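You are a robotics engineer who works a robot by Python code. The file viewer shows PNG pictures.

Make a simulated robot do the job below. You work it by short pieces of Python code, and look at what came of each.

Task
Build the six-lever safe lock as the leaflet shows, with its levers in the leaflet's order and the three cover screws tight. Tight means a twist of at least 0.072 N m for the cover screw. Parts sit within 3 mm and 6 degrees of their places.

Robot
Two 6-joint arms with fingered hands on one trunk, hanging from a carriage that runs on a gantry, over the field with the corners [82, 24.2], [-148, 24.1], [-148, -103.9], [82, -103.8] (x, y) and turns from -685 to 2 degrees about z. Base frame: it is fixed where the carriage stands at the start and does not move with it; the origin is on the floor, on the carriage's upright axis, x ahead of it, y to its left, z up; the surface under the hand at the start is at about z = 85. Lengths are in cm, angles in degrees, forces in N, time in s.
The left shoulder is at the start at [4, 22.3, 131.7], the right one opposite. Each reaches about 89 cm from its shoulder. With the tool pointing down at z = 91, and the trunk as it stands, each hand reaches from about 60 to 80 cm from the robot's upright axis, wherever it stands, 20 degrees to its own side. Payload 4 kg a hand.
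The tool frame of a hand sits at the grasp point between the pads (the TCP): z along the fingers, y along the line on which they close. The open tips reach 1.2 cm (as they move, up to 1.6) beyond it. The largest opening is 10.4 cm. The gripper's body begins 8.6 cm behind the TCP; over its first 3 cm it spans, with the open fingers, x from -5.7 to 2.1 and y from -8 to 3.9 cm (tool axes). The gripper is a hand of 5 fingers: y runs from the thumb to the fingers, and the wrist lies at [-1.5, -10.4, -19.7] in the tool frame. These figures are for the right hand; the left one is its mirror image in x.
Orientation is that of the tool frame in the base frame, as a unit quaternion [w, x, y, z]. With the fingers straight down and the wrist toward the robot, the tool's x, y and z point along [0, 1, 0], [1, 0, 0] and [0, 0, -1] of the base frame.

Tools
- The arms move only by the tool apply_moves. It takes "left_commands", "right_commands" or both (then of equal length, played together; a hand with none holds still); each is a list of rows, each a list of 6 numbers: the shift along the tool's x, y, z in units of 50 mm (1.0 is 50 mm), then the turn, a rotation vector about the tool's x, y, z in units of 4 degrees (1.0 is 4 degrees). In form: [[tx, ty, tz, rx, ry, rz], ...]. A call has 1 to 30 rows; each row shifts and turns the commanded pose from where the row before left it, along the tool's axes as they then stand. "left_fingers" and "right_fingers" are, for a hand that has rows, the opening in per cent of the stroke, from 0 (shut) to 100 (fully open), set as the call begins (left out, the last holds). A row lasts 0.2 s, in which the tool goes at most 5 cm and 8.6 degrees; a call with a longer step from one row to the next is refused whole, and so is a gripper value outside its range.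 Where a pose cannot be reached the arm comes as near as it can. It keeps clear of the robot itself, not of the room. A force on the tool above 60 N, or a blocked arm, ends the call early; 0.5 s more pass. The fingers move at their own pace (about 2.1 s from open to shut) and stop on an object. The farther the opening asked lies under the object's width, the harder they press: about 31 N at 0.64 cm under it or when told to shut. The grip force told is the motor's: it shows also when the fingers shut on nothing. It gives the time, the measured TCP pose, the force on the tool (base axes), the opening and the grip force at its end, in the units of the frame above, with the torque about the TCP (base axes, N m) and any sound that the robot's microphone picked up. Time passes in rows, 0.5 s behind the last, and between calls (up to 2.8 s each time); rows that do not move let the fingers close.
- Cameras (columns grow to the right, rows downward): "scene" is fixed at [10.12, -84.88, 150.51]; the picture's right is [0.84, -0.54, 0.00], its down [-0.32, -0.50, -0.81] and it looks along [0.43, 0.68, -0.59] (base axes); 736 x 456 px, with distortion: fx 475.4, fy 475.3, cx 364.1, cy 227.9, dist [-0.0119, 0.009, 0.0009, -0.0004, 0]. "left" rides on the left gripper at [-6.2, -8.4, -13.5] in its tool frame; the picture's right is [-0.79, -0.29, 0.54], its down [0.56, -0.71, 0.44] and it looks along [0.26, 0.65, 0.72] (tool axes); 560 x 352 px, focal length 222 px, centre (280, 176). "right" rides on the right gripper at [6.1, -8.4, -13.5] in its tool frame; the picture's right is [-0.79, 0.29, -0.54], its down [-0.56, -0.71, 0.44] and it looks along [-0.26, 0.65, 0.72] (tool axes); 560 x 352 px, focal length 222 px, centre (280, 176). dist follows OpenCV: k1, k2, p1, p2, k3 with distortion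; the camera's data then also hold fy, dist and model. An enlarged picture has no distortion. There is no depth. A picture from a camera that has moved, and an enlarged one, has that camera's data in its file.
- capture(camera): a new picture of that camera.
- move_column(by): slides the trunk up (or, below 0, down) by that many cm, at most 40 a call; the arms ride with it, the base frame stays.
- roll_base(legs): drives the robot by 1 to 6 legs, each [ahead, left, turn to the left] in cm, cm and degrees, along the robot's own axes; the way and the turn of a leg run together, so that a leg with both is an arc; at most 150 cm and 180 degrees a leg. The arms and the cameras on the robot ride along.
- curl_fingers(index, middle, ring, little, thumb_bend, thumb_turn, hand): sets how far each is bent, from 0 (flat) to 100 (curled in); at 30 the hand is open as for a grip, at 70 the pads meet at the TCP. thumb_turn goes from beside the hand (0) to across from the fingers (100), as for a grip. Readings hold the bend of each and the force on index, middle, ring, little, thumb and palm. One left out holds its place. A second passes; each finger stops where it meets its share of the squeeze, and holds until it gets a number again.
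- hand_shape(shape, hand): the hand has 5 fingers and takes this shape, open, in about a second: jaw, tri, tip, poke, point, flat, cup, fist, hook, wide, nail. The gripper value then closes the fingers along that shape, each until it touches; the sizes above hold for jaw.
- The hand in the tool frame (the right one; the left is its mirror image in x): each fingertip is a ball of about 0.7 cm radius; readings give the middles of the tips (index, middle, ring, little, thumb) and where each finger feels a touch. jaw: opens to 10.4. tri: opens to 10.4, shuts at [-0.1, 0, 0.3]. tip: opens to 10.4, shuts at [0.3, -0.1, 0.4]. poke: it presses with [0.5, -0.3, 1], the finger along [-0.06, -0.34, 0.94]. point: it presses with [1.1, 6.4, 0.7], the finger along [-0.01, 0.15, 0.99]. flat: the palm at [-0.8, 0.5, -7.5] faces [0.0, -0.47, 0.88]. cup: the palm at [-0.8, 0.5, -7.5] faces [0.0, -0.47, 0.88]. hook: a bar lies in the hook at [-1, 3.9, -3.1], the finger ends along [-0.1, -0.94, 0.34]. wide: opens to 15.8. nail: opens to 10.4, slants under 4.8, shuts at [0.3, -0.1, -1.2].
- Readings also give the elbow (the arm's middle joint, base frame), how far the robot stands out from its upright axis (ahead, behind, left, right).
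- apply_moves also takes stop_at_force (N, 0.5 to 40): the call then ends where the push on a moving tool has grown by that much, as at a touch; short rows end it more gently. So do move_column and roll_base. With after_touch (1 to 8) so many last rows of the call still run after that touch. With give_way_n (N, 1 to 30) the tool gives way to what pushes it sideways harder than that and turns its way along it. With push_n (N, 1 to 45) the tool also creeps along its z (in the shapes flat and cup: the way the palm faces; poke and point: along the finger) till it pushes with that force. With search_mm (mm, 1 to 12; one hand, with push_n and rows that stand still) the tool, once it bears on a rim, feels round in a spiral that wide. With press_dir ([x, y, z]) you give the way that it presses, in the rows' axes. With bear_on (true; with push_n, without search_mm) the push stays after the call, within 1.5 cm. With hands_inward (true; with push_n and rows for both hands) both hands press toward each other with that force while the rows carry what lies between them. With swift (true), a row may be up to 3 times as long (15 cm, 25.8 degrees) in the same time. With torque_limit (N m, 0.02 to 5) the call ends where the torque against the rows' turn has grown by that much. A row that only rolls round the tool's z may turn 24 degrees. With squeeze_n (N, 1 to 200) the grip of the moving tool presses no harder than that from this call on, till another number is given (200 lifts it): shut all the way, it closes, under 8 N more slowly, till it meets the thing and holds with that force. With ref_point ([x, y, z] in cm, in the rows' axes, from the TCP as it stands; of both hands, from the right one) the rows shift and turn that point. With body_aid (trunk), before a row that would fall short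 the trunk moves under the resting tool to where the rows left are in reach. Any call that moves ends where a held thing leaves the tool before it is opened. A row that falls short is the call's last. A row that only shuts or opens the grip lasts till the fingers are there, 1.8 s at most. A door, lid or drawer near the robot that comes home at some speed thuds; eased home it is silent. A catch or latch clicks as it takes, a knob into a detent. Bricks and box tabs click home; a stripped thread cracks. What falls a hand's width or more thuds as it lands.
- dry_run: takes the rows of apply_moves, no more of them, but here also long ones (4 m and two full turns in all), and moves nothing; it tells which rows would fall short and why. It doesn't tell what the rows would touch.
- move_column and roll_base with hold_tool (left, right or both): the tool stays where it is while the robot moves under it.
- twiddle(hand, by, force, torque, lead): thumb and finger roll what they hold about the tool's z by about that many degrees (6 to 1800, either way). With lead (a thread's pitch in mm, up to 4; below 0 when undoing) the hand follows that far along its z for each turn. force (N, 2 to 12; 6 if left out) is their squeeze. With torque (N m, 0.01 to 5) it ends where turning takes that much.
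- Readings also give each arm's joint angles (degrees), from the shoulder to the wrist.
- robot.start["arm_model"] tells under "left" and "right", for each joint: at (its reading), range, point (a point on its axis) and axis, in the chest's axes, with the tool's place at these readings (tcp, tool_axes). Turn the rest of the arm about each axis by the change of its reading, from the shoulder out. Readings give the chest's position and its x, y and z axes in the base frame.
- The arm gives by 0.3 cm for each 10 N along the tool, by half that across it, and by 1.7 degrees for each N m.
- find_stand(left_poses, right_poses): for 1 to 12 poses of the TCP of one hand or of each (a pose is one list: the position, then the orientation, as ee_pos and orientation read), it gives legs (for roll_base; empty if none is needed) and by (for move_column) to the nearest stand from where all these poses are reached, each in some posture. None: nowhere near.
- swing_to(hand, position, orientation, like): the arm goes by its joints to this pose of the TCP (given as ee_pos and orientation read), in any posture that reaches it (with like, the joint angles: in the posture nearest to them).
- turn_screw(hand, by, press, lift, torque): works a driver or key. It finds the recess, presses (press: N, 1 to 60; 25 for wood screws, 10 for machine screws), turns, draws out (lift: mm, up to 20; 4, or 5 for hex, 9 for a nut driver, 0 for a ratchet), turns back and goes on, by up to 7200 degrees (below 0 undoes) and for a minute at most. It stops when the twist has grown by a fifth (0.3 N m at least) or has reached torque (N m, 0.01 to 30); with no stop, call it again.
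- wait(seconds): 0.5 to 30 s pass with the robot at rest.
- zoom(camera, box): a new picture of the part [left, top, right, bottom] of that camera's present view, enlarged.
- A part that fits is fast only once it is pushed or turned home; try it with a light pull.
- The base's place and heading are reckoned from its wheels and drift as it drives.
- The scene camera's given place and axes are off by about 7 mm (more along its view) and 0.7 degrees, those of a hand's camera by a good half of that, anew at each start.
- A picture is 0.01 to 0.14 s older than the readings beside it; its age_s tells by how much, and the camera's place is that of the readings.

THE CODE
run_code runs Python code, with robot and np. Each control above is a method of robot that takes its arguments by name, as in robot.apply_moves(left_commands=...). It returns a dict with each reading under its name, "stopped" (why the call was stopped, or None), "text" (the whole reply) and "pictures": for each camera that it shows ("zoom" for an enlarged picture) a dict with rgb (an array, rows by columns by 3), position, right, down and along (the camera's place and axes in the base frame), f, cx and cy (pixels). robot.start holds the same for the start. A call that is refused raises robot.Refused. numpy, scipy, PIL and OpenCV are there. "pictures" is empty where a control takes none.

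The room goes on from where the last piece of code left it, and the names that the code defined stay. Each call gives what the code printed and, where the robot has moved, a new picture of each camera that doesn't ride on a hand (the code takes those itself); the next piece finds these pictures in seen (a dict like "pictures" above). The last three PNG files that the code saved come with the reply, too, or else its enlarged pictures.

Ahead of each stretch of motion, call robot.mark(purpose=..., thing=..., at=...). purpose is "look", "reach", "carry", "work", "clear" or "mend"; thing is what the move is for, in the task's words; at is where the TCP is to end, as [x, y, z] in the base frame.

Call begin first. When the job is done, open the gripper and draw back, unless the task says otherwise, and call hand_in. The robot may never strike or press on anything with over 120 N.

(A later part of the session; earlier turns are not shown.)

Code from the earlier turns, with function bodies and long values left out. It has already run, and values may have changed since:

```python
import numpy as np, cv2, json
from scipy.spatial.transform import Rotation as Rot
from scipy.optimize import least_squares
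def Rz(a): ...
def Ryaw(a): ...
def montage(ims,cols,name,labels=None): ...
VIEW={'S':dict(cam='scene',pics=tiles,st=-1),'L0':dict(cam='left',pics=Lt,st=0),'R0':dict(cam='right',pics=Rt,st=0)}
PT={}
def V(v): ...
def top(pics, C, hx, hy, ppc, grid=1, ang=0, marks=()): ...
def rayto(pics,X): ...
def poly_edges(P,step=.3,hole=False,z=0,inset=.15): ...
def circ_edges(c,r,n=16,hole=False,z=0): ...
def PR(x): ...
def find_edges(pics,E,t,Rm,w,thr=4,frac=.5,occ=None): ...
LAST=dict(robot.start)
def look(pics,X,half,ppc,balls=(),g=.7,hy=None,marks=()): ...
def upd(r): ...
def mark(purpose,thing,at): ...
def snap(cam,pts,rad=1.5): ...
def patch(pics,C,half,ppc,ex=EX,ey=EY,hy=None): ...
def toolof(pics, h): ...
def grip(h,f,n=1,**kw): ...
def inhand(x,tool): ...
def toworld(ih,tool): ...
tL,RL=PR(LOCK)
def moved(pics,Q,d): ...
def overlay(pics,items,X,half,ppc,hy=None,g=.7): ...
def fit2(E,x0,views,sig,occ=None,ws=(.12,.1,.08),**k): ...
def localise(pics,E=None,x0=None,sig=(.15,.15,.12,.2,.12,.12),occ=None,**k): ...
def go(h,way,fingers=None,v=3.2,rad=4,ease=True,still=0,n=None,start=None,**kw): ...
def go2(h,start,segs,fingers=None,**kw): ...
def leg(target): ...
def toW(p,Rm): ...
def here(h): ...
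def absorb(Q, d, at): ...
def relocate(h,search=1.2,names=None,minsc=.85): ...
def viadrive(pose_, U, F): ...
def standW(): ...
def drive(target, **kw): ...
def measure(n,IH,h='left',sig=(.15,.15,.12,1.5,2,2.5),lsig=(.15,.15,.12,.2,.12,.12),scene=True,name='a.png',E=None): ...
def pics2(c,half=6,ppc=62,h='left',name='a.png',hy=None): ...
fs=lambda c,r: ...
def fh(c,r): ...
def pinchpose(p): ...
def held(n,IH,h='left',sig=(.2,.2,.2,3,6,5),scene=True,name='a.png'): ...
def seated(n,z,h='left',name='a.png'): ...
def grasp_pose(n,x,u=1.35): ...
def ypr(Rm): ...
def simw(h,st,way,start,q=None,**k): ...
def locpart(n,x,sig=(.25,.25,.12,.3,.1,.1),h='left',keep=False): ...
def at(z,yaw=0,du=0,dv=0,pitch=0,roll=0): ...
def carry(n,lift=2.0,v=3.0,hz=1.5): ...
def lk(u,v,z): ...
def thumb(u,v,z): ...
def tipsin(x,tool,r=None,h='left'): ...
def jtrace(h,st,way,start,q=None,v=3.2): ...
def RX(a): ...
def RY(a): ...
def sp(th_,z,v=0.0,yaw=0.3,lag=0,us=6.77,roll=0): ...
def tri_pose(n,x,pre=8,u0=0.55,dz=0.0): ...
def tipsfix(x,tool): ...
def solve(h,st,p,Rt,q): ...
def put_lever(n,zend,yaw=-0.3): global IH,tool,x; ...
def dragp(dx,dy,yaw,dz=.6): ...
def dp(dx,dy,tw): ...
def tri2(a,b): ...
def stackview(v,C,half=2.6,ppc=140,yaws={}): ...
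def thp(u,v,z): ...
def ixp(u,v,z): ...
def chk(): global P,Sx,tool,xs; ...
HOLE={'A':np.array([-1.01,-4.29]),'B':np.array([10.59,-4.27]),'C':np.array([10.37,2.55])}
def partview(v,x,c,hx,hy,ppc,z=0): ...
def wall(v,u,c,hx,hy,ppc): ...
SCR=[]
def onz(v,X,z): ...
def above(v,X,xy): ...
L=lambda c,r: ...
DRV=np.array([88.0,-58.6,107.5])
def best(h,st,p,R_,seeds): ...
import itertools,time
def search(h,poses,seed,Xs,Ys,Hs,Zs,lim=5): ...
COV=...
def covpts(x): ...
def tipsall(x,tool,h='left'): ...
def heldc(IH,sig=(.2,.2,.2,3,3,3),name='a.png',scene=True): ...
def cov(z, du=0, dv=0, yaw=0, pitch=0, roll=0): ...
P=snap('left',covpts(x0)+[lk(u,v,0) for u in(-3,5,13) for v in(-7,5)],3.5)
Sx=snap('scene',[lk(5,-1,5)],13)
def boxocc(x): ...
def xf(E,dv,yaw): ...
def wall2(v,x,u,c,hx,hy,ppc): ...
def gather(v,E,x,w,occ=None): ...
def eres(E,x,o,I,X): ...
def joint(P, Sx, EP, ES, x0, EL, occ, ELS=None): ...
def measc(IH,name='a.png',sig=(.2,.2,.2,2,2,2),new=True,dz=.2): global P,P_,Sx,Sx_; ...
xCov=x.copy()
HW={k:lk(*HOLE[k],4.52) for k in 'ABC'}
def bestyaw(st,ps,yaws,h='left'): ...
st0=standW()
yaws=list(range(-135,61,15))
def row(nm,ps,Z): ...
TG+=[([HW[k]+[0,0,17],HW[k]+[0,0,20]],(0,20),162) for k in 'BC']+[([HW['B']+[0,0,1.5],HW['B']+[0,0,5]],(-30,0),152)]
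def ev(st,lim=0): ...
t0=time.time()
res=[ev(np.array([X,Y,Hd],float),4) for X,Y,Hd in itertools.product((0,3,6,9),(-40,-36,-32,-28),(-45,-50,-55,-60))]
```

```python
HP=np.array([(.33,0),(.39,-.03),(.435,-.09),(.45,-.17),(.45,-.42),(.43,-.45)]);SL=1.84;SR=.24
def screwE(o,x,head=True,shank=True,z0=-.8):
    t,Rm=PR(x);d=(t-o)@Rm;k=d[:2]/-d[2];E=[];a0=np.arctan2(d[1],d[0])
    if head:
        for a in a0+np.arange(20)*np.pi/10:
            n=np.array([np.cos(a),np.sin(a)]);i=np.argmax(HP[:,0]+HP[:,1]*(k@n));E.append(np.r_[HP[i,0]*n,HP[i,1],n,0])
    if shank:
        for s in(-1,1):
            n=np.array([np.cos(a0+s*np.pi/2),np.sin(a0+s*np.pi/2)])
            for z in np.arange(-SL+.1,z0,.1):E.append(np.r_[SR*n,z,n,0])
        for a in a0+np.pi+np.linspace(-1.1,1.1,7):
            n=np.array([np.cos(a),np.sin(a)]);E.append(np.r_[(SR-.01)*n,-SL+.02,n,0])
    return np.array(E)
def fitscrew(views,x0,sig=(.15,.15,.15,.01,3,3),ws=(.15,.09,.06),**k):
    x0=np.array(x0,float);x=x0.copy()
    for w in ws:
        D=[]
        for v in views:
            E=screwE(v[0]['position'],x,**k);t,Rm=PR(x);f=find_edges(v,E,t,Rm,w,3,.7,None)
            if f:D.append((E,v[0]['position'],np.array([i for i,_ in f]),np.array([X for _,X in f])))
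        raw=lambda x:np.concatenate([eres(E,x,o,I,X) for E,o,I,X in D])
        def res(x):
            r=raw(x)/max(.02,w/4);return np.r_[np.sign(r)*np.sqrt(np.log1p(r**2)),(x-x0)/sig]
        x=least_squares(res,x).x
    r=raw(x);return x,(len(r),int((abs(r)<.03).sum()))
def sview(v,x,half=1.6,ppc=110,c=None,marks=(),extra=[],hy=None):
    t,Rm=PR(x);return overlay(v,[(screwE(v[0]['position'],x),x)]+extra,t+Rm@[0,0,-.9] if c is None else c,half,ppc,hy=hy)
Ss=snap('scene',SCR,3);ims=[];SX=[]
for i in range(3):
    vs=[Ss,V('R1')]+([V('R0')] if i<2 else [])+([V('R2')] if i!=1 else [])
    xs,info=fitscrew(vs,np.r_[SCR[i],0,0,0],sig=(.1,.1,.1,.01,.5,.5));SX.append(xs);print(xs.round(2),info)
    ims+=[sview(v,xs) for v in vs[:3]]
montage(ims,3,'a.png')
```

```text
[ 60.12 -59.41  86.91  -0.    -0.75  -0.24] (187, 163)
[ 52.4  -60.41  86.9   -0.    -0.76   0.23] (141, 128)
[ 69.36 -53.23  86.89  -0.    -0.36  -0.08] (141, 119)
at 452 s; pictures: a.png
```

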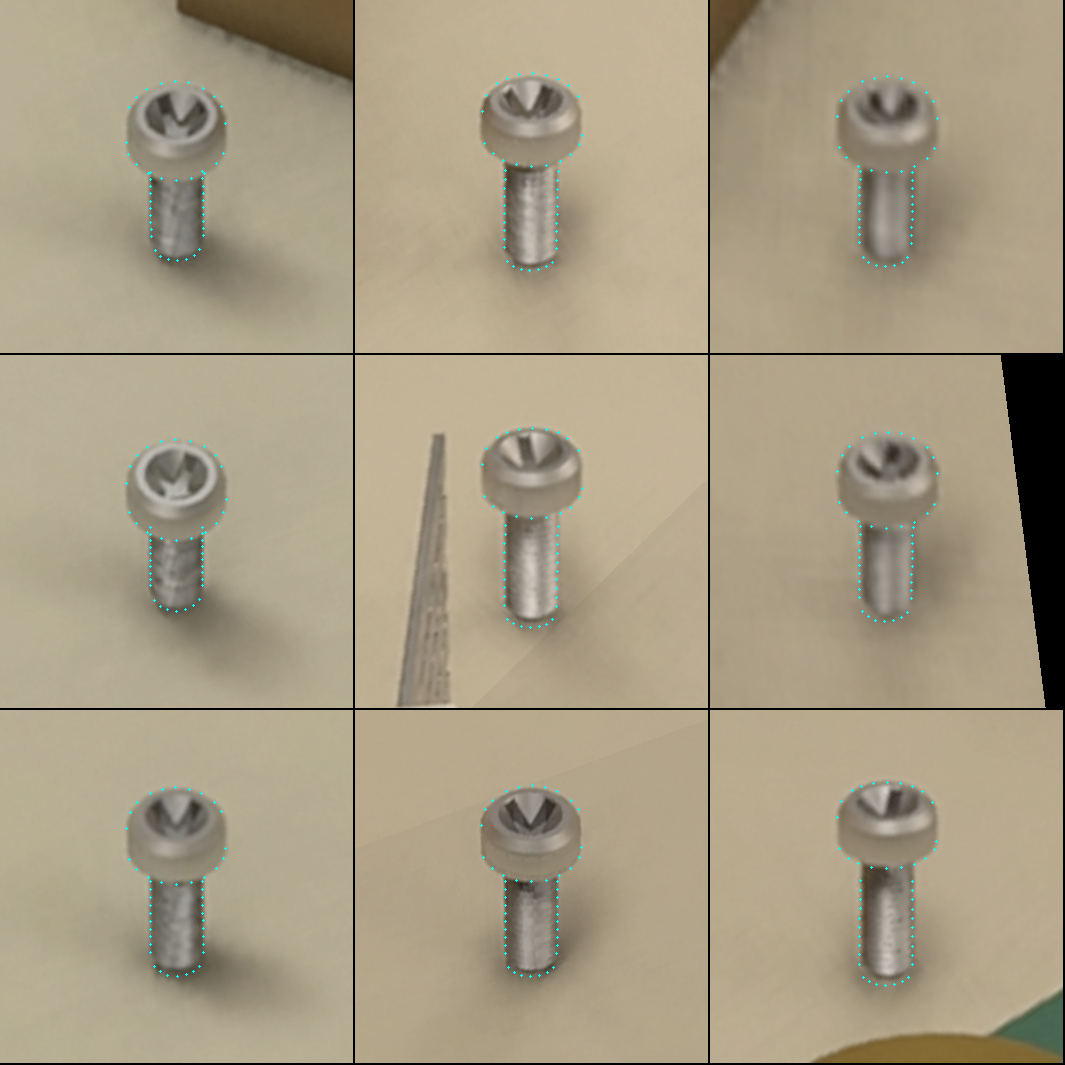

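```python
def screwE(o,x,head=True,shank=True,z0=-.8):
    t,Rm=PR(x);d=(t-o)@Rm;k=d[:2]/-d[2];E=[];a0=np.arctan2(d[1],d[0])
    if head:
        for a in a0+np.arange(20)*np.pi/10:
            n=np.array([np.cos(a),np.sin(a)]);i=np.argmax(HP[:,0]+HP[:,1]*(k@n));E.append(np.r_[HP[i,0]*n,HP[i,1],n,0])
    if shank:
        for s in(-1,1):
            n=np.array([np.cos(a0+s*np.pi/2),np.sin(a0+s*np.pi/2)])
            for z in np.arange(-SL+.15,z0,.1):E.append(np.r_[SR*n,z,n,0])
        for a in a0+np.pi+np.linspace(-1.1,1.1,7):
            n=np.array([np.cos(a),np.sin(a)]);E.append(np.r_[(SR-.01)*n,-SL+.06,n,0])
    return np.array(E)
SCR=[s[:3].copy() for s in SX]
tool=here('left');up=(tool[0]+[0,-1.2,4.2],Ryaw(-174))
mark('clear','cover',up[0])
r=go2('left',tool,[tool+(2,),(tool[0]+[0,0,1.8],tool[1],2),up+(3,)],fingers=36)
mark('reach','cover screw',SCR[1]+[0,0,.1])
r=upd(robot.hand_shape(shape='tip',hand='left'));print(r['left_fingertips'],r['left_opening'])
x,_,tool=measc(inhand(xCov,here('left')),dz=.2);t,Rm=PR(x);xCov=x.copy()
print({k:((t+Rm@np.r_[HOLE[k],0]-tL)@RL-np.r_[HOLE[k],0]).round(2).tolist() for k in 'ABC'})
montage([look(P,t+Rm@np.r_[HOLE[k],0],.7,280,g=.4) for k in 'ABC'],3,'b.png')
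```

```text
t=455.0 left p=[ 57.66 -21.59  97.19] ypr=[-173.8    0.4   -0.2] F=[-0.6, -1.3, -1.9] T=[0.03, 0.0, -0.03] open=3.64 grip=0.1 ff=[0.1, 0.1, 0.1, 0.0, 0.1, 0.1] stop=None
[[-1.02, 5.71, 0.3], [1.01, -0.27, -4.49], [2.59, -0.69, -5.61], [4.21, -0.99, -6.22], [0.03, -5.89, 0.21]] 9.45
localise [ 0.016  0.145  0.004 -0.042  0.006 -0.038] {'n': 131, 'inl': 112, 'med': 0.012, 'sd': array([0.01, 0.01, 0.02, 0.09, 0.1 , 0.1 ])}
joint cam [ 0.04 -0.02  0.03  0.03  0.1   0.03] scene [ 0.01 -0.05 -0.02] [(201, 171), (130, 116), (235, 208), (177, 137)]
rim corners A,B,C,D (du,dv,z) [[0.08, -0.07, -0.1], [0.08, -0.03, -0.12], [0.05, -0.03, -0.13], [0.05, -0.07, -0.11]] ypr [ 0.16  0.05 -0.06] notch mid [12.14 -0.02 -0.12]
{'A': [0.11, -0.03, 4.59], 'B': [0.11, 0.0, 4.58], 'C': [0.09, 0.0, 4.58]}
at 456 s; pictures: scene, a.png, b.png
```

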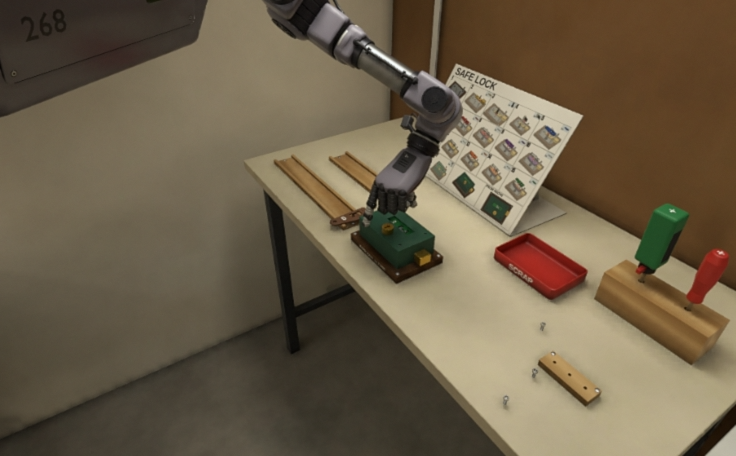

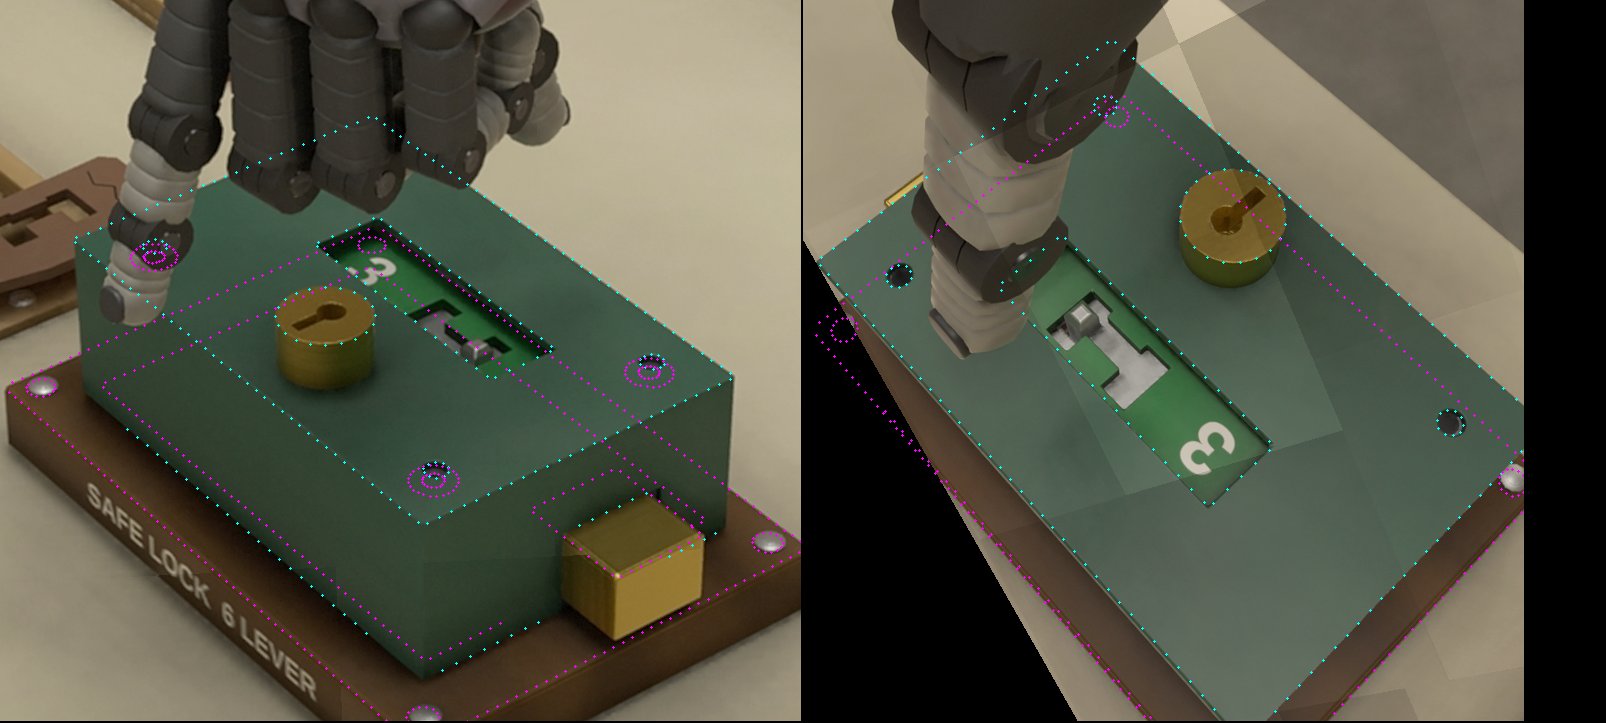

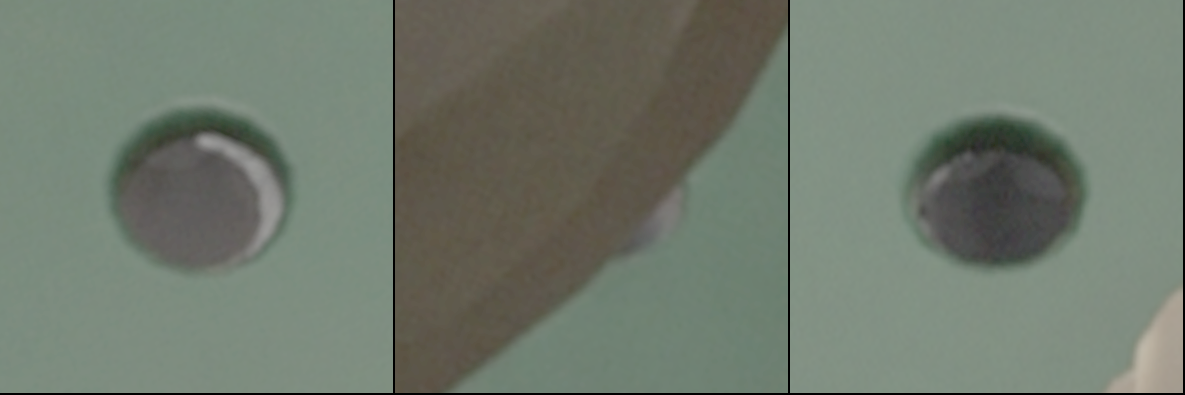

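```python
PIN=np.array([-.3,-.1,.36])
def spick(i,yw,dz=0):
    R_=Ryaw(yw);return SCR[i]+[0,0,-.32+dz]-R_@PIN,R_
yw=-118;hv=spick(1,yw,1.7);tool=here('left')
way=[(np.array([55.5,-40,96.]),Ryaw(-147),-147),(hv[0]+[0,0,2.5],hv[1],yw),hv+(yw,)]
print(simw('left',standW(),way+[spick(1,yw)+(yw,)],tool))
r=go('left',way,start=tool,fingers=20,v=3.4,rad=4)
BLK=np.array(sum([circ_edges(PT[k][:2]-[60,-60],.3,12,hole=True,z=PT[k][2]-86) for k in('blk1','blk2','blk3')],[]))
def locscrew(i,others,name='a.png'):
    global P,Sx
    P=snap('left',[SCR[j] for j in [i]+others]+[PT['blk2']],2.5);Sx=snap('scene',[SCR[i]+[0,0,1]],5);o=P[0]['position'];rays=[]
    for j in [i]+others:
        if (patch(P,SCR[j],.7,10).sum(2)==0).any():continue
        xs,info=fitscrew([P],np.r_[SCR[j],0,0,0],sig=(.3,.3,.01,.01,.1,.1),ws=(.35,.2,.1,.06));print(j,(xs[:3]-SCR[j]).round(2),info)
        if info[1]>.5*info[0] and info[1]>14:rays.append((SCR[j],rayto(P,xs[:3])[1]))
    def res(x):
        Q=Rot.from_euler('ZYX',x[3:],degrees=True).as_matrix()
        return np.concatenate([np.cross(X-o-x[:3],Q@d)/.02 for X,d in rays]+[(x-[0,0,.15,0,0,0])/[.2,.2,.1,.2,.12,.12]])
    s=least_squares(res,np.zeros(6));Q=Rot.from_euler('ZYX',s.x[3:],degrees=True).as_matrix();P=moved(P,Q,o+s.x[:3]-Q@o);tool=toolof(P,'left')
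    tp=np.array(LAST['left_fingertips'])[[0,4]];W=[tool[0]+tool[1]@a for a in tp]
    print('cam corr',s.x.round(2),'screw in tool',((SCR[i]-tool[0])@tool[1]).round(2),'tips',tp.tolist())
    montage([look(v,SCR[i]+[0,0,.3],3.3,110,balls=[(w,.7) for w in W],marks=[SCR[i]]) for v in(Sx,P)],2,name);return tool
tool=locscrew(1,[0,2])
```

```text
(array([ 13.,   1.,  65.,  37., -65., -75.]), np.float64(10.7), 65, 9)
t=459.9 left p=[ 52.82 -60.63  88.79] ypr=[-118.    -0.1    0.3] F=[-1.1, -0.3, 0.6] T=[0.02, -0.05, 0.01] open=1.91 grip=0.0 ff=[0.0, 0.0, 0.1, 0.0, 0.0, 0.0] stop=None

1 [ 0.06  0.05 -0.  ] (43, 28)
0 [-0.03  0.06 -0.  ] (45, 33)
cam corr [-0.06  0.05  0.16 -0.05 -0.01  0.  ] screw in tool [-0.39 -0.08  1.95] tips [[-0.73, 1.64, 0.42], [0.01, -1.86, 0.29]]
at 460 s; pictures: scene, a.png
```

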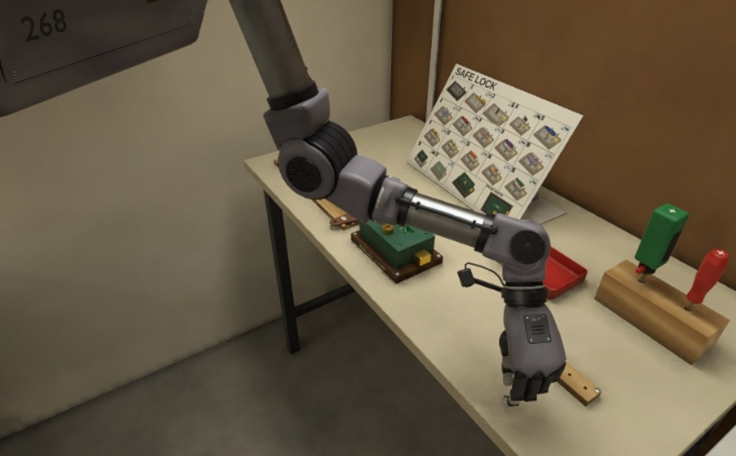

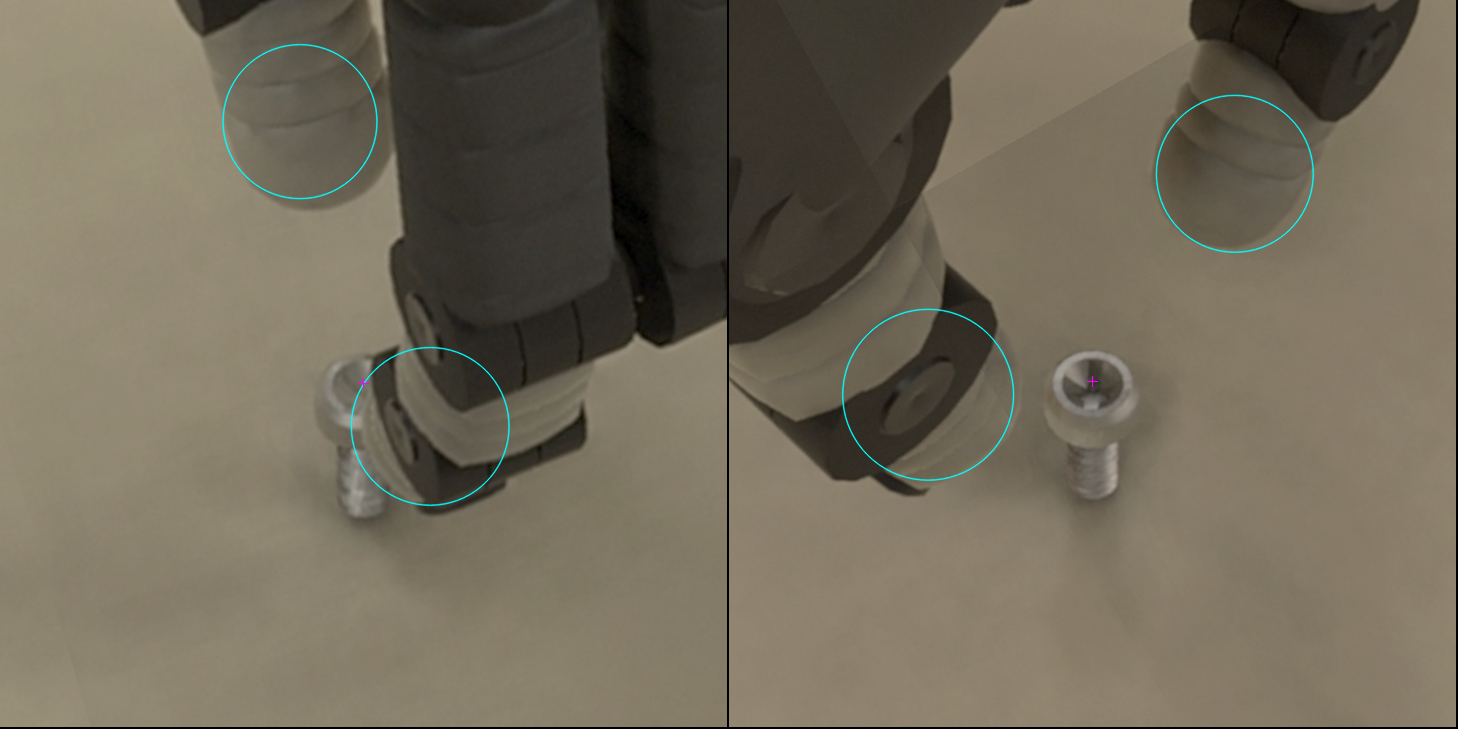

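```python
PIN=np.array([-.32,-.1,.36]);g=spick(1,yw,0.05)
r=go2('left',tool,[(g[0]+[0,0,.7],g[1],2),g+(2,)])
tool=locscrew(1,[0,2])
```

```text
t=461.0 left p=[ 52.72 -60.69  86.78] ypr=[-118.    -0.1    0.3] F=[-0.1, -0.4, 0.2] T=[-0.01, -0.04, 0.01] open=1.91 grip=0.0 ff=[0.0, 0.1, 0.0, 0.1, 0.0, 0.0] stop=None
1 [ 0.22 -0.02 -0.  ] (45, 35)
0 [ 0.18 -0.02 -0.  ] (45, 37)
cam corr [-0.21  0.07  0.09 -0.05  0.02  0.02] screw in tool [-0.27 -0.08  0.09] tips [[-0.73, 1.64, 0.42], [0.01, -1.86, 0.29]]
at 461 s; pictures: scene, a.png
```

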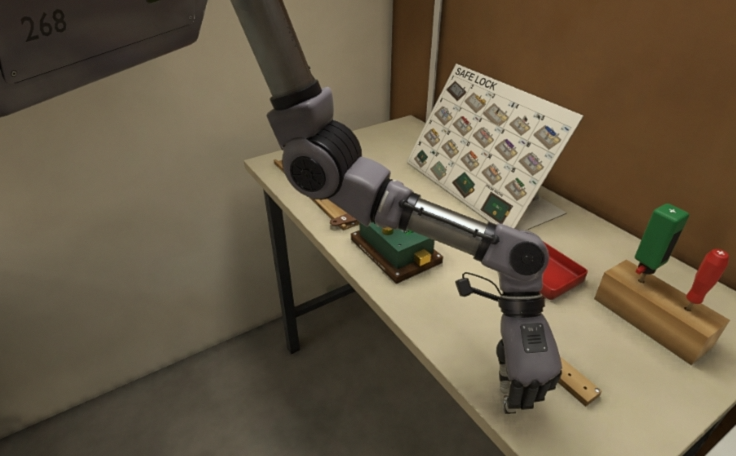

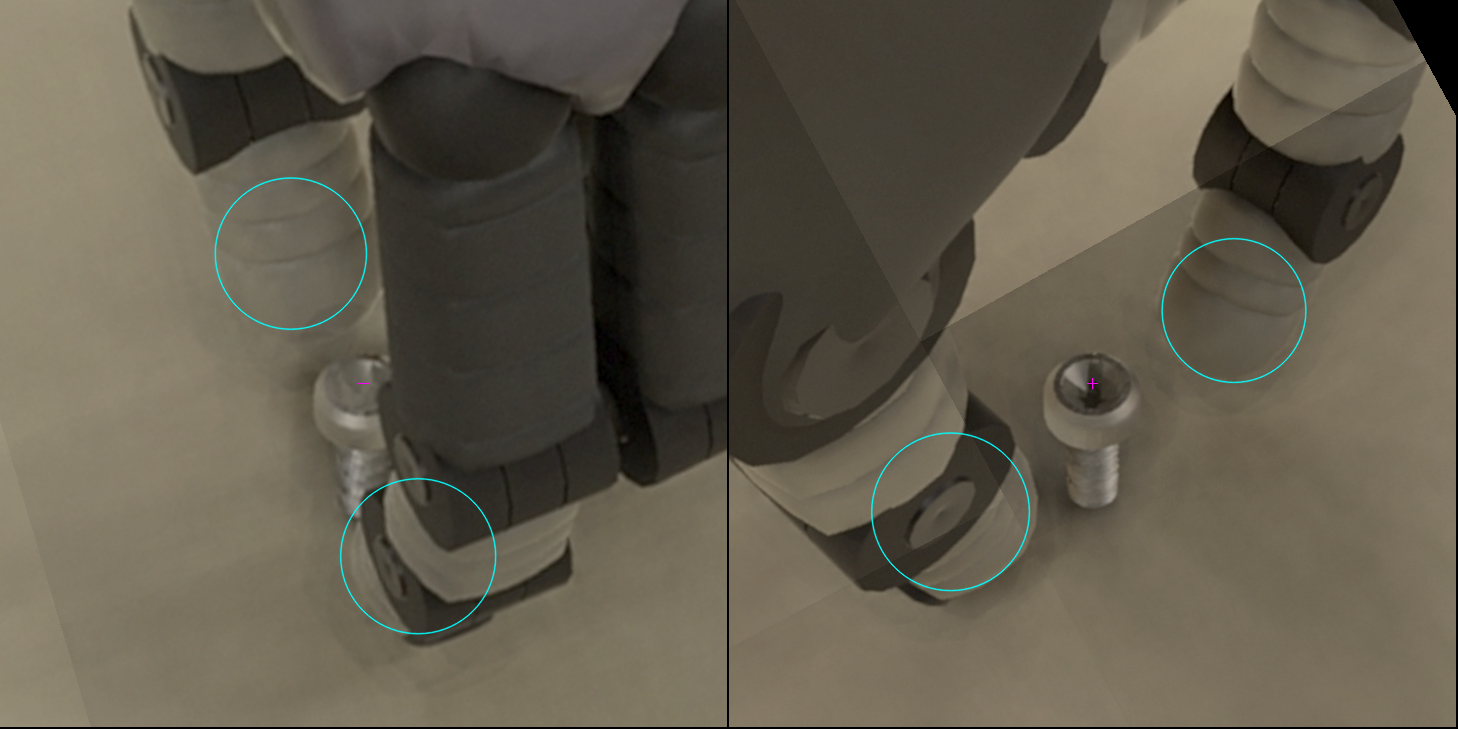

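```python
mark('work','cover screw',tool[0])
r=grip('left',0,n=2,squeeze_n=5);print([l for l in LAST['text'].split('\n') if 'touch' in l])
def heldscrew(x0,tool,name='a.png',sig=(.1,.1,.1,.01,6,6),scene=True):
    # tool: registered pose of the hand
    global P,Sx
    P=snap('left',[x0[:3]],2.5);t0=toolof(P,'left');Q=tool[1]@t0[1].T;P=moved(P,Q,tool[0]-Q@t0[0]);Sx=snap('scene',[x0[:3]],4)
    xs,info=fitscrew([P,Sx] if scene else [P],x0,sig=sig,ws=(.25,.15,.09,.06));I=inhand(xs,tool);t,Rm=PR(xs)
    print('screw',xs.round(2),info,'head in tool',I[0].round(2),'tip in tool',(I[0]+I[1]@[0,0,-SL]).round(2))
    montage([sview(v,xs,2.2,160) for v in(Sx,P)],2,name);return xs,I
xs,IS=heldscrew(np.r_[SCR[1],0,0,0],tool)
```

```text
t=462.3 left p=[ 52.73 -60.71  86.8 ] ypr=[-118.    -0.     0.4] F=[-0.2, 0.1, -0.5] T=[-0.02, -0.03, -0.01] open=0.31 grip=4.9 ff=[5.2, 0.0, 0.0, 0.1, 5.1, 0.1] stop=None
tips [[-0.62, 0.74, 0.4], [0.97, -0.31, -5.08], [2.57, -0.71, -5.97], [4.17, -0.87, -6.45], [0.08, -0.98, 0.27]]
['left_touch: [[-0.5, 0.32, 0.37], -, -, -, [-0.2, -0.5, 0.25]]']
screw [ 52.36 -60.43  86.78  -0.    -1.9    2.02] (78, 65) head in tool [-0.3  -0.04  0.21] tip in tool [-0.28 -0.13  2.05]
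at 462 s; pictures: scene, a.png
```

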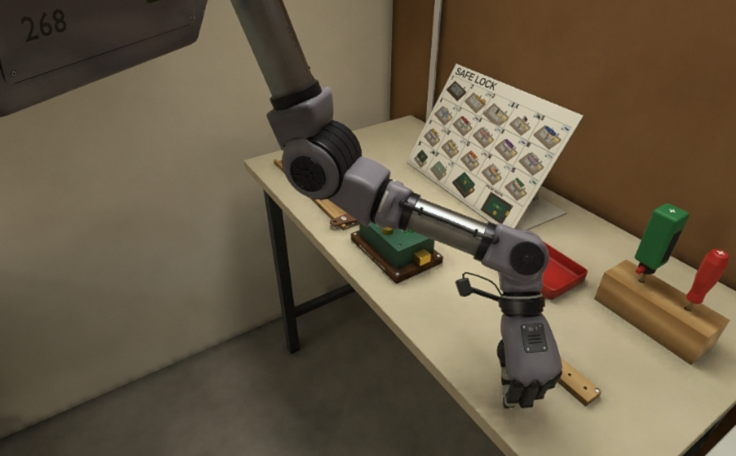

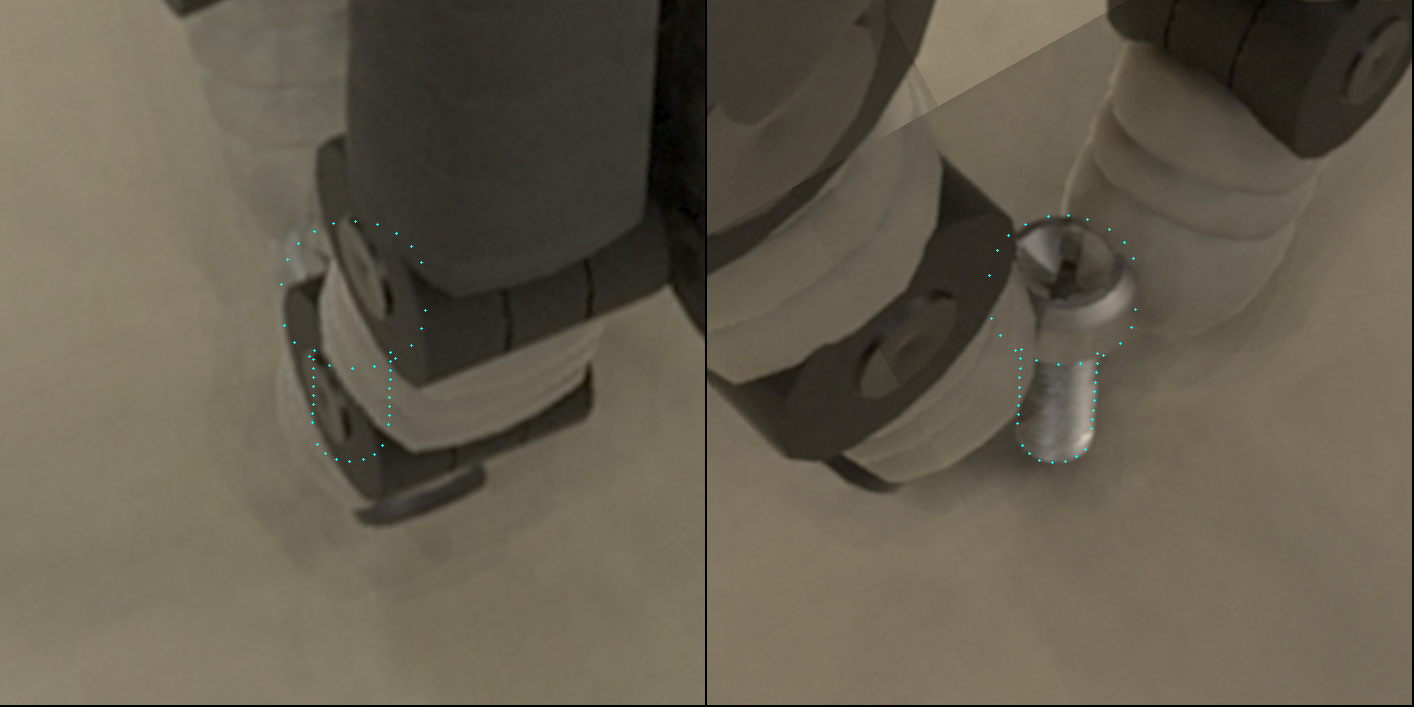

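```python
tCv,RCv=PR(xCov);HC={k:tCv+RCv@np.r_[HOLE[k],0] for k in 'ABC'};print(HC)
TIP=np.array([-.29,-.09,1.98])
def shole(k,dz,yw=None,R_=None,d=(0,0)):
    R_=Ryaw(yw) if R_ is None else R_;return HC[k]+[d[0],d[1],dz]-R_@TIP,R_
yh=-32;hv=shole('B',1.0,yh);tool=here('left')
way=[(tool[0]+[0,.3,3.5],Rz(4)@tool[1],yw+4),(np.array([55.,-42,96.]),Ryaw(-72),-72),(hv[0]+[0,-.5,1.5],hv[1],yh),hv+(yh,)]
print(simw('left',standW(),way+[shole('B',-.6,yh)+(yh,)],tool))
mark('carry','cover screw',shole('B',-.5,yh)[0])
r=go('left',way,start=tool,v=3.2,rad=3,squeeze_n=7);print([l for l in LAST['text'].split('\n') if 'touch' in l])
def loccov(pts=[]):
    P=snap('left',covpts(xCov)+pts,3.2);P,Q,d=localise(moved(P,np.eye(3),np.array([0,0,.15])),COV,xCov,sig=(.2,.2,.15,.2,.12,.12));return P,toolof(P,'left')
def mscrew(k,IS,name='a.png',sig=(.08,.08,.08,.01,5,5)):
    global P,Sx
    P,tool=loccov([HC[k]]);Sx=snap('scene',[HC[k]+[0,0,1]],4)
    xs,info=fitscrew([P,Sx],toworld(IS,tool),sig=sig,ws=(.2,.12,.08,.06));I=inhand(xs,tool);t,Rm=PR(xs);tp=t+Rm@[0,0,-SL]
    print('tip-hole',(tp-HC[k]).round(2),'head-hole',(t-HC[k]).round(2),info,'head in tool',I[0].round(2),'tip in tool',(I[0]+I[1]@[0,0,-SL]).round(2))
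    ring=(np.array(circ_edges((0,0),.31,24)),np.r_[HC[k],0,0,0])
    montage([sview(v,xs,2,180,c=HC[k]+[0,0,.9],extra=[ring]) for v in(Sx,P)],2,name);return xs,I,tool
IS=(np.array([-.3,-.05,.14]),IS[1])
xs,IS,tool=mscrew('B',IS)
```

```text
{'A': array([ 57.18 , -14.159,  92.009]), 'B': array([ 57.182, -25.759,  91.998]), 'C': array([ 64.002, -25.55 ,  91.992])}
(array([-46.,  25., 106., -17., -31.,  58.]), np.float64(10.7), 31, 16)
t=463.3 left p=[ 52.73 -60.39  88.16] ypr=[-116.2    0.1   -0. ] F=[-0.5, -0.2, 0.1] T=[-0.01, -0.01, -0.03] open=0.0 grip=7.1 ff=[0.1, 0.0, 0.0, 0.0, 0.0, 0.1] stop=stopped in row 3 (left hand): the held thing left the tool; the commanded pose is now the measured one
stopped in row 3 (left hand): the held thing left the tool; the commanded pose is now the measured one
[]
numpy/_core/fromnumeric.py:3860: RuntimeWarning: Mean of empty slice.
  return _methods._mean(a, axis=axis, dtype=dtype,
numpy/_core/_methods.py:144: RuntimeWarning: invalid value encountered in scalar divide
  ret = ret.dtype.type(ret / rcount)
localise [0. 0. 0. 0. 0. 0.] {'n': 0, 'inl': 0, 'med': nan, 'sd': array([0.2 , 0.2 , 0.15, 0.2 , 0.12, 0.12])}
tip-hole [ -4.6  -34.27  -5.81] head-hole [ -4.48 -34.47  -3.99] (19, 19) head in tool [-0.2  -0.18  0.21] tip in tool [-0.4  -0.31  2.03]
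at 463 s; pictures: scene, a.png
```

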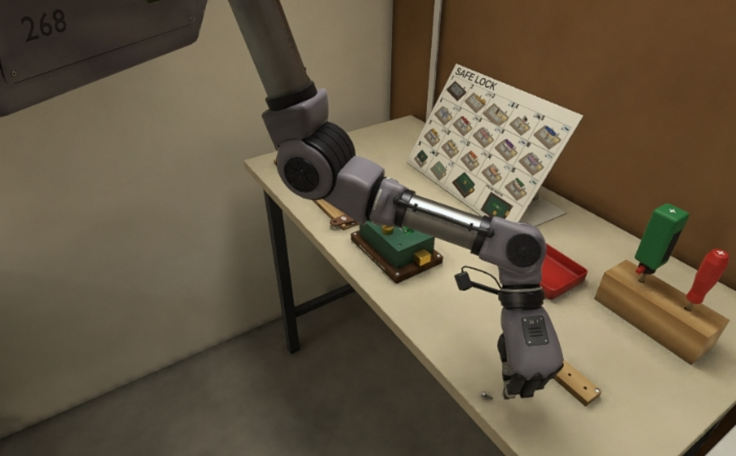

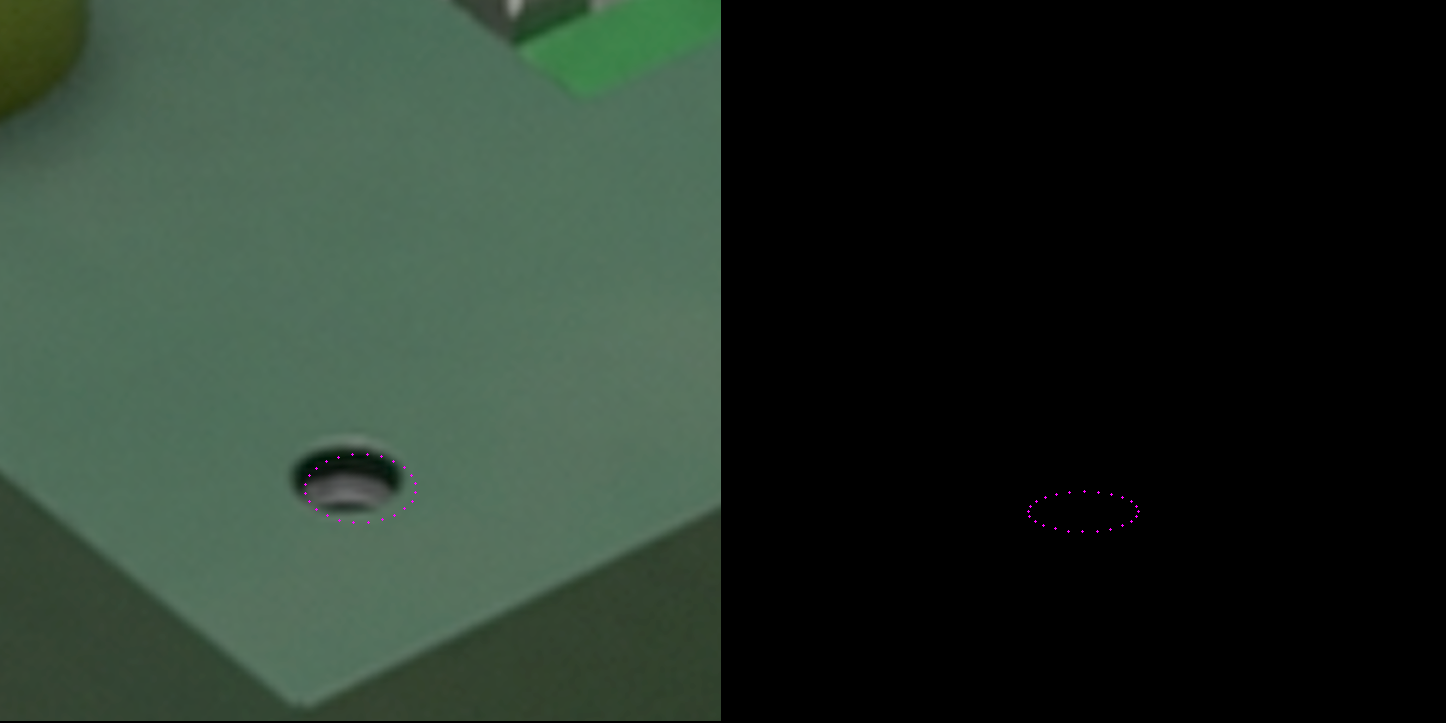

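```python
C=np.array([51,-57.5,85.3]);Sx=snap('scene',[C],6);P=snap('left',[C,C+[0,3,0],C+[-2,0,0]],4)
montage([top(v,C,5,5,70,grid=1) for v in(Sx,P)],2,'a.png');print(LAST['text'][:1200])
```

```text
clock: 463.3
left_ee_pos: [52.73, -60.39, 88.16]
left_orientation: [-0.001, 0.974, -0.227, 0.0]
left_ft_force: [-0.5, -0.2, 0.1]
left_wrist_torque: [-0.01, -0.01, -0.03]
left_opening: 0.0
left_grip_force: 7.1
left_shape: tip
left_bend: [71.0, 100.0, 100.0, 100.0, 69.0, 100.0]
left_finger forces: [0.1, 0.0, 0.0, 0.0, 0.0, 0.1]
left_fingertips: [[-0.58, 0.13, 0.33], [1.02, -0.21, -5.88], [2.6, -0.53, -6.54], [4.32, -0.73, -7.03], [0.09, -0.6, 0.24]]
left_joint angles: [11.7, 0.4, 0.0, 69.9, 35.6, -66.2, -71.3]
left_elbow: [37.37, -30.74, 118.66]
right_ee_pos: [10.32, -88.49, 99.81]
right_orientation: [-0.003, 0.954, 0.298, 0.002]
right_ft_force: [-0.4, 0.1, -0.4]
right_wrist_torque: [0.03, 0.01, 0.0]
right_opening: 2.29
right_grip_force: 0.1
right_shape: tip
right_bend: [61.0, 93.0, 95.0, 96.0, 61.0, 100.0]
right_finger forces: [0.0, 0.0, 0.0, 0.1, 0.0, 0.1]
right_fingertips: [[0.63, 1.78, 0.37], [-1.04, -0.36, -4.82], [-2.6, -0.74, -5.48], [-4.26, -1.04, -6.16], [0.03, -1.96, 0.34]]
right_joint angles: [-4.5, 11.4, 0.0, 102.7, 9.9, -61.2, 3.1]
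right_elbow: [-10.16, -52.15, 117.85]
left joints allow a turn about the tool's z of: [50.0, -60.0]
trunk travel left (down, up): [-69.3, 10.
at 463 s; pictures: a.png
```

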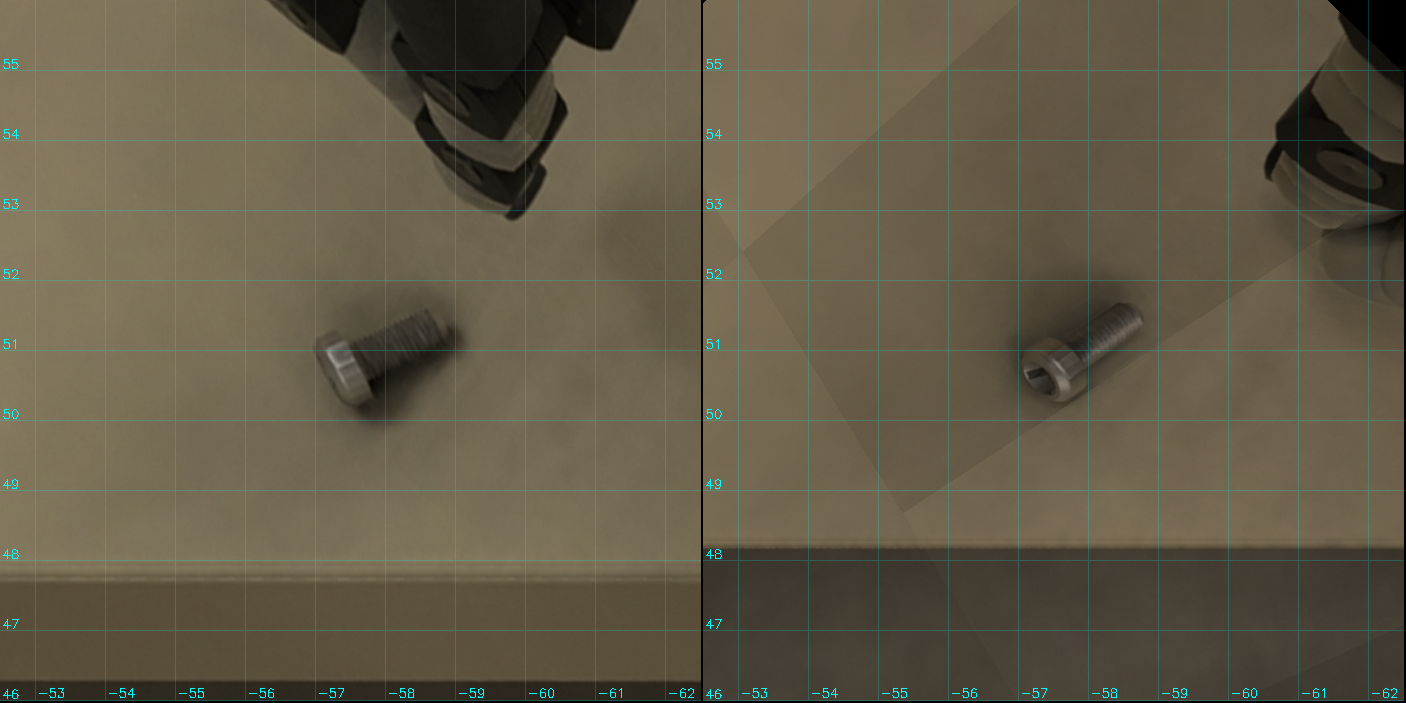

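```python
xL0=(np.array([50.6,-57.3,85.45]),np.array([51.4,-58.8,85.25]));VIEW['lying']=dict(S=Sx,P=P)
xCov[:3]-=[.01,-.05,-.02];tCv,RCv=PR(xCov);HC={k:tCv+RCv@np.r_[HOLE[k],0] for k in 'ABC'}
xK=np.r_[PT['blk2'],0,0,0];print(xK)
montage([partview(v,xK,(0,0),3.5,6.5,55) for v in (V('S'),V('R0'),V('R1'),V('R2'))],4,'a.png')
```

```text
[ 64.481 -62.867  86.463   0.      0.      0.   ]
at 463 s; pictures: a.png
```

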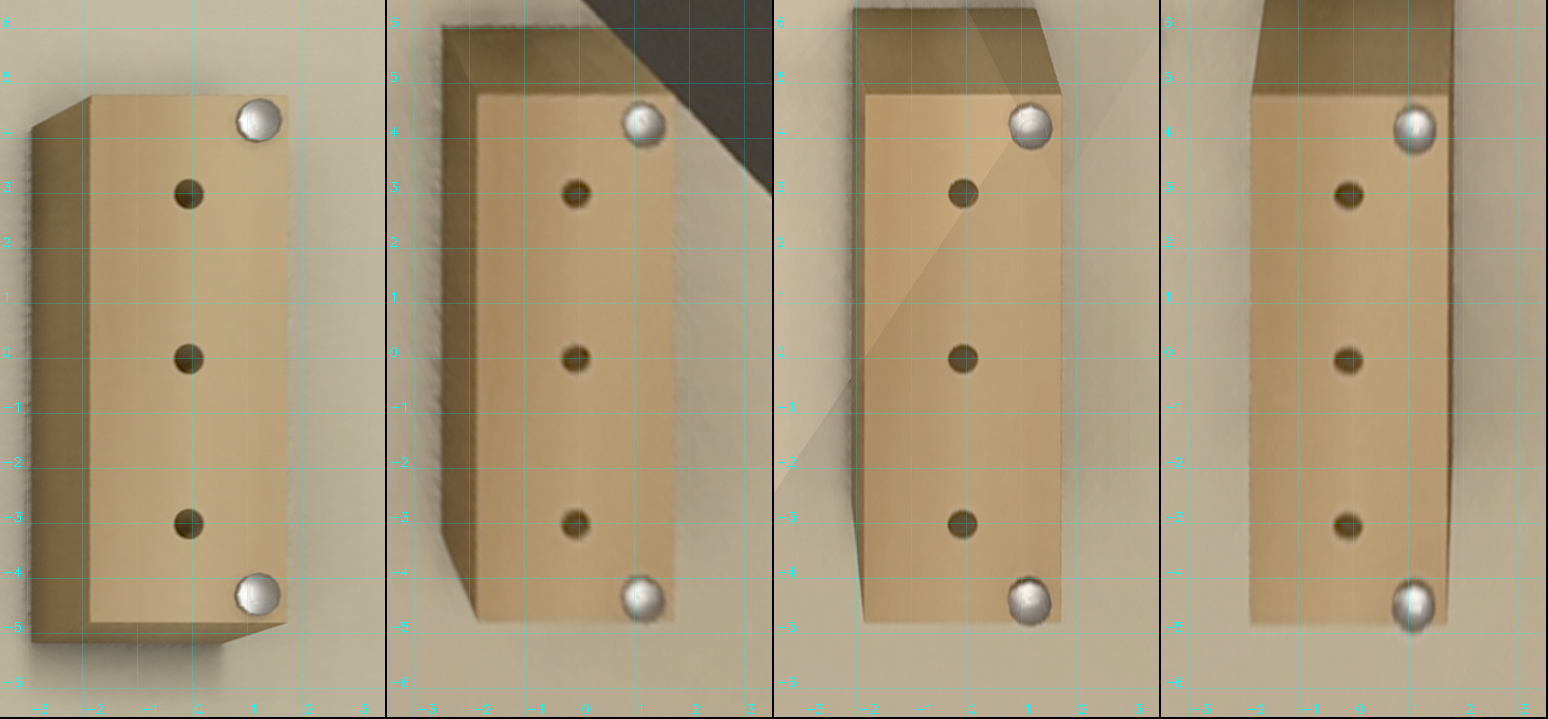

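```python
BK=np.array(poly_edges([(-1.8,-4.8),(1.8,-4.8),(1.8,4.8),(-1.8,4.8)],step=.3)+sum([circ_edges((0,y),.27,12,hole=True) for y in(-3,0,3)],[]))
xK,info=fit2(BK,np.array([64.42,-62.87,86.46,0,0,0]),[V('S'),V('R0'),V('R1'),V('R2')],(.1,.1,.1,.3,.1,.1));print(xK,info)
def regcam(P,items,prior=(.2,.2,.2,.2,.12,.12),dz=.15,ws=(.3,.18,.1,.06)):
    # items: (edge model or None for a screw, pose)
    o0=P[0]['position'];a=np.array([0,0,dz,0,0,0.]);a0=a.copy()
    def corr(a):
        Q=Rot.from_euler('ZYX',a[3:],degrees=True).as_matrix();return Q,o0+a[:3]-Q@o0
    for w in ws:
        Q,d=corr(a);Pm=moved(P,Q,d);D=[]
        for E,x in items:
            E=screwE(Pm[0]['position'],x) if E is None else E;t,Rm=PR(x);f=find_edges(Pm,E,t,Rm,w,3,.6,None)
            if f:D.append((E,x,np.array([i for i,_ in f]),(np.array([X for _,X in f])-d)@Q))
        def raw(a):
            Q,d=corr(a);return [eres(E,x,Q@o0+d,I,X@Q.T+d) for E,x,I,X in D]
        def res(a):
            r=np.concatenate(raw(a))/max(.025,w/4);return np.r_[np.sign(r)*np.sqrt(np.log1p(r**2))*.6,(a-a0)/prior]
        s=least_squares(res,a);a=s.x
    print('cam',a.round(2),'sd',np.sqrt(np.diag(np.linalg.inv(s.jac.T@s.jac))).round(2),[(len(r),int((abs(r)<.03).sum())) for r in raw(a)]);return moved(P,*corr(a))
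def locscrew(i,others,name='a.png'):
    global P,Sx
    P=snap('left',[SCR[j] for j in [i]+others]+[xK[:3]+[0,y,0] for y in(-3.5,0,3.5)],2.5);Sx=snap('scene',[SCR[i]+[0,0,1]],5)
    P=regcam(P,[(None,np.r_[SCR[j],0,0,0]) for j in [i]+others]+[(BK,xK)]);tool=toolof(P,'left')
    tp=np.array(LAST['left_fingertips'])[[0,4]];W=[tool[0]+tool[1]@a for a in tp]
    print('screw in tool',((SCR[i]-tool[0])@tool[1]).round(2),'tips',tp.tolist())
    ims=[]
    for v in(Sx,P):
        C=SCR[i]+[0,0,.1];im=overlay(v,[(screwE(v[0]['position'],np.r_[SCR[i],0,0,0]),np.r_[SCR[i],0,0,0])],C,3,120);im2=look(v,C,3,120,balls=[(w,.72) for w in W]);ims.append(np.maximum(im,im2))
    montage(ims,2,name);return tool
yw=-64;hv=spick(0,yw,1.7);tool=here('left')
way=[(np.array([56.,-59.8,89.6]),Ryaw(-92),-92),hv+(yw,)]
print(simw('left',standW(),way+[spick(0,yw)+(yw,)],tool))
mark('reach','cover screw',spick(0,yw)[0])
r=go('left',way,start=tool,fingers=20,v=2.6,rad=3)
tool=locscrew(0,[2])
```

```text
[ 64.404 -62.866  86.477  -0.105   0.043  -0.024] {'n': 496, 'inl': 492, 'med': 0.011, 'sd': array([0.  , 0.01, 0.  , 0.08, 0.09, 0.05])}
(array([  8.,  -0.,  67.,   8., -39., -13.]), np.float64(9.5), 39, 10)
t=465.8 left p=[ 60.4  -59.49  88.8 ] ypr=[-64.3  -0.1  -0. ] F=[0.7, 0.0, -0.2] T=[0.02, 0.0, 0.0] open=1.9 grip=0.0 ff=[0.0, 0.0, 0.1, 0.1, 0.0, 0.0] stop=None

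cam [-0.05 -0.06  0.2   0.07 -0.01  0.01] sd [0.03 0.04 0.04 0.07 0.1  0.07] [(44, 33), (45, 42), (67, 66)]
screw in tool [-0.14 -0.17  1.93] tips [[-0.69, 1.6, 0.44], [0.01, -1.75, 0.29]]
at 466 s; pictures: scene, a.png
```

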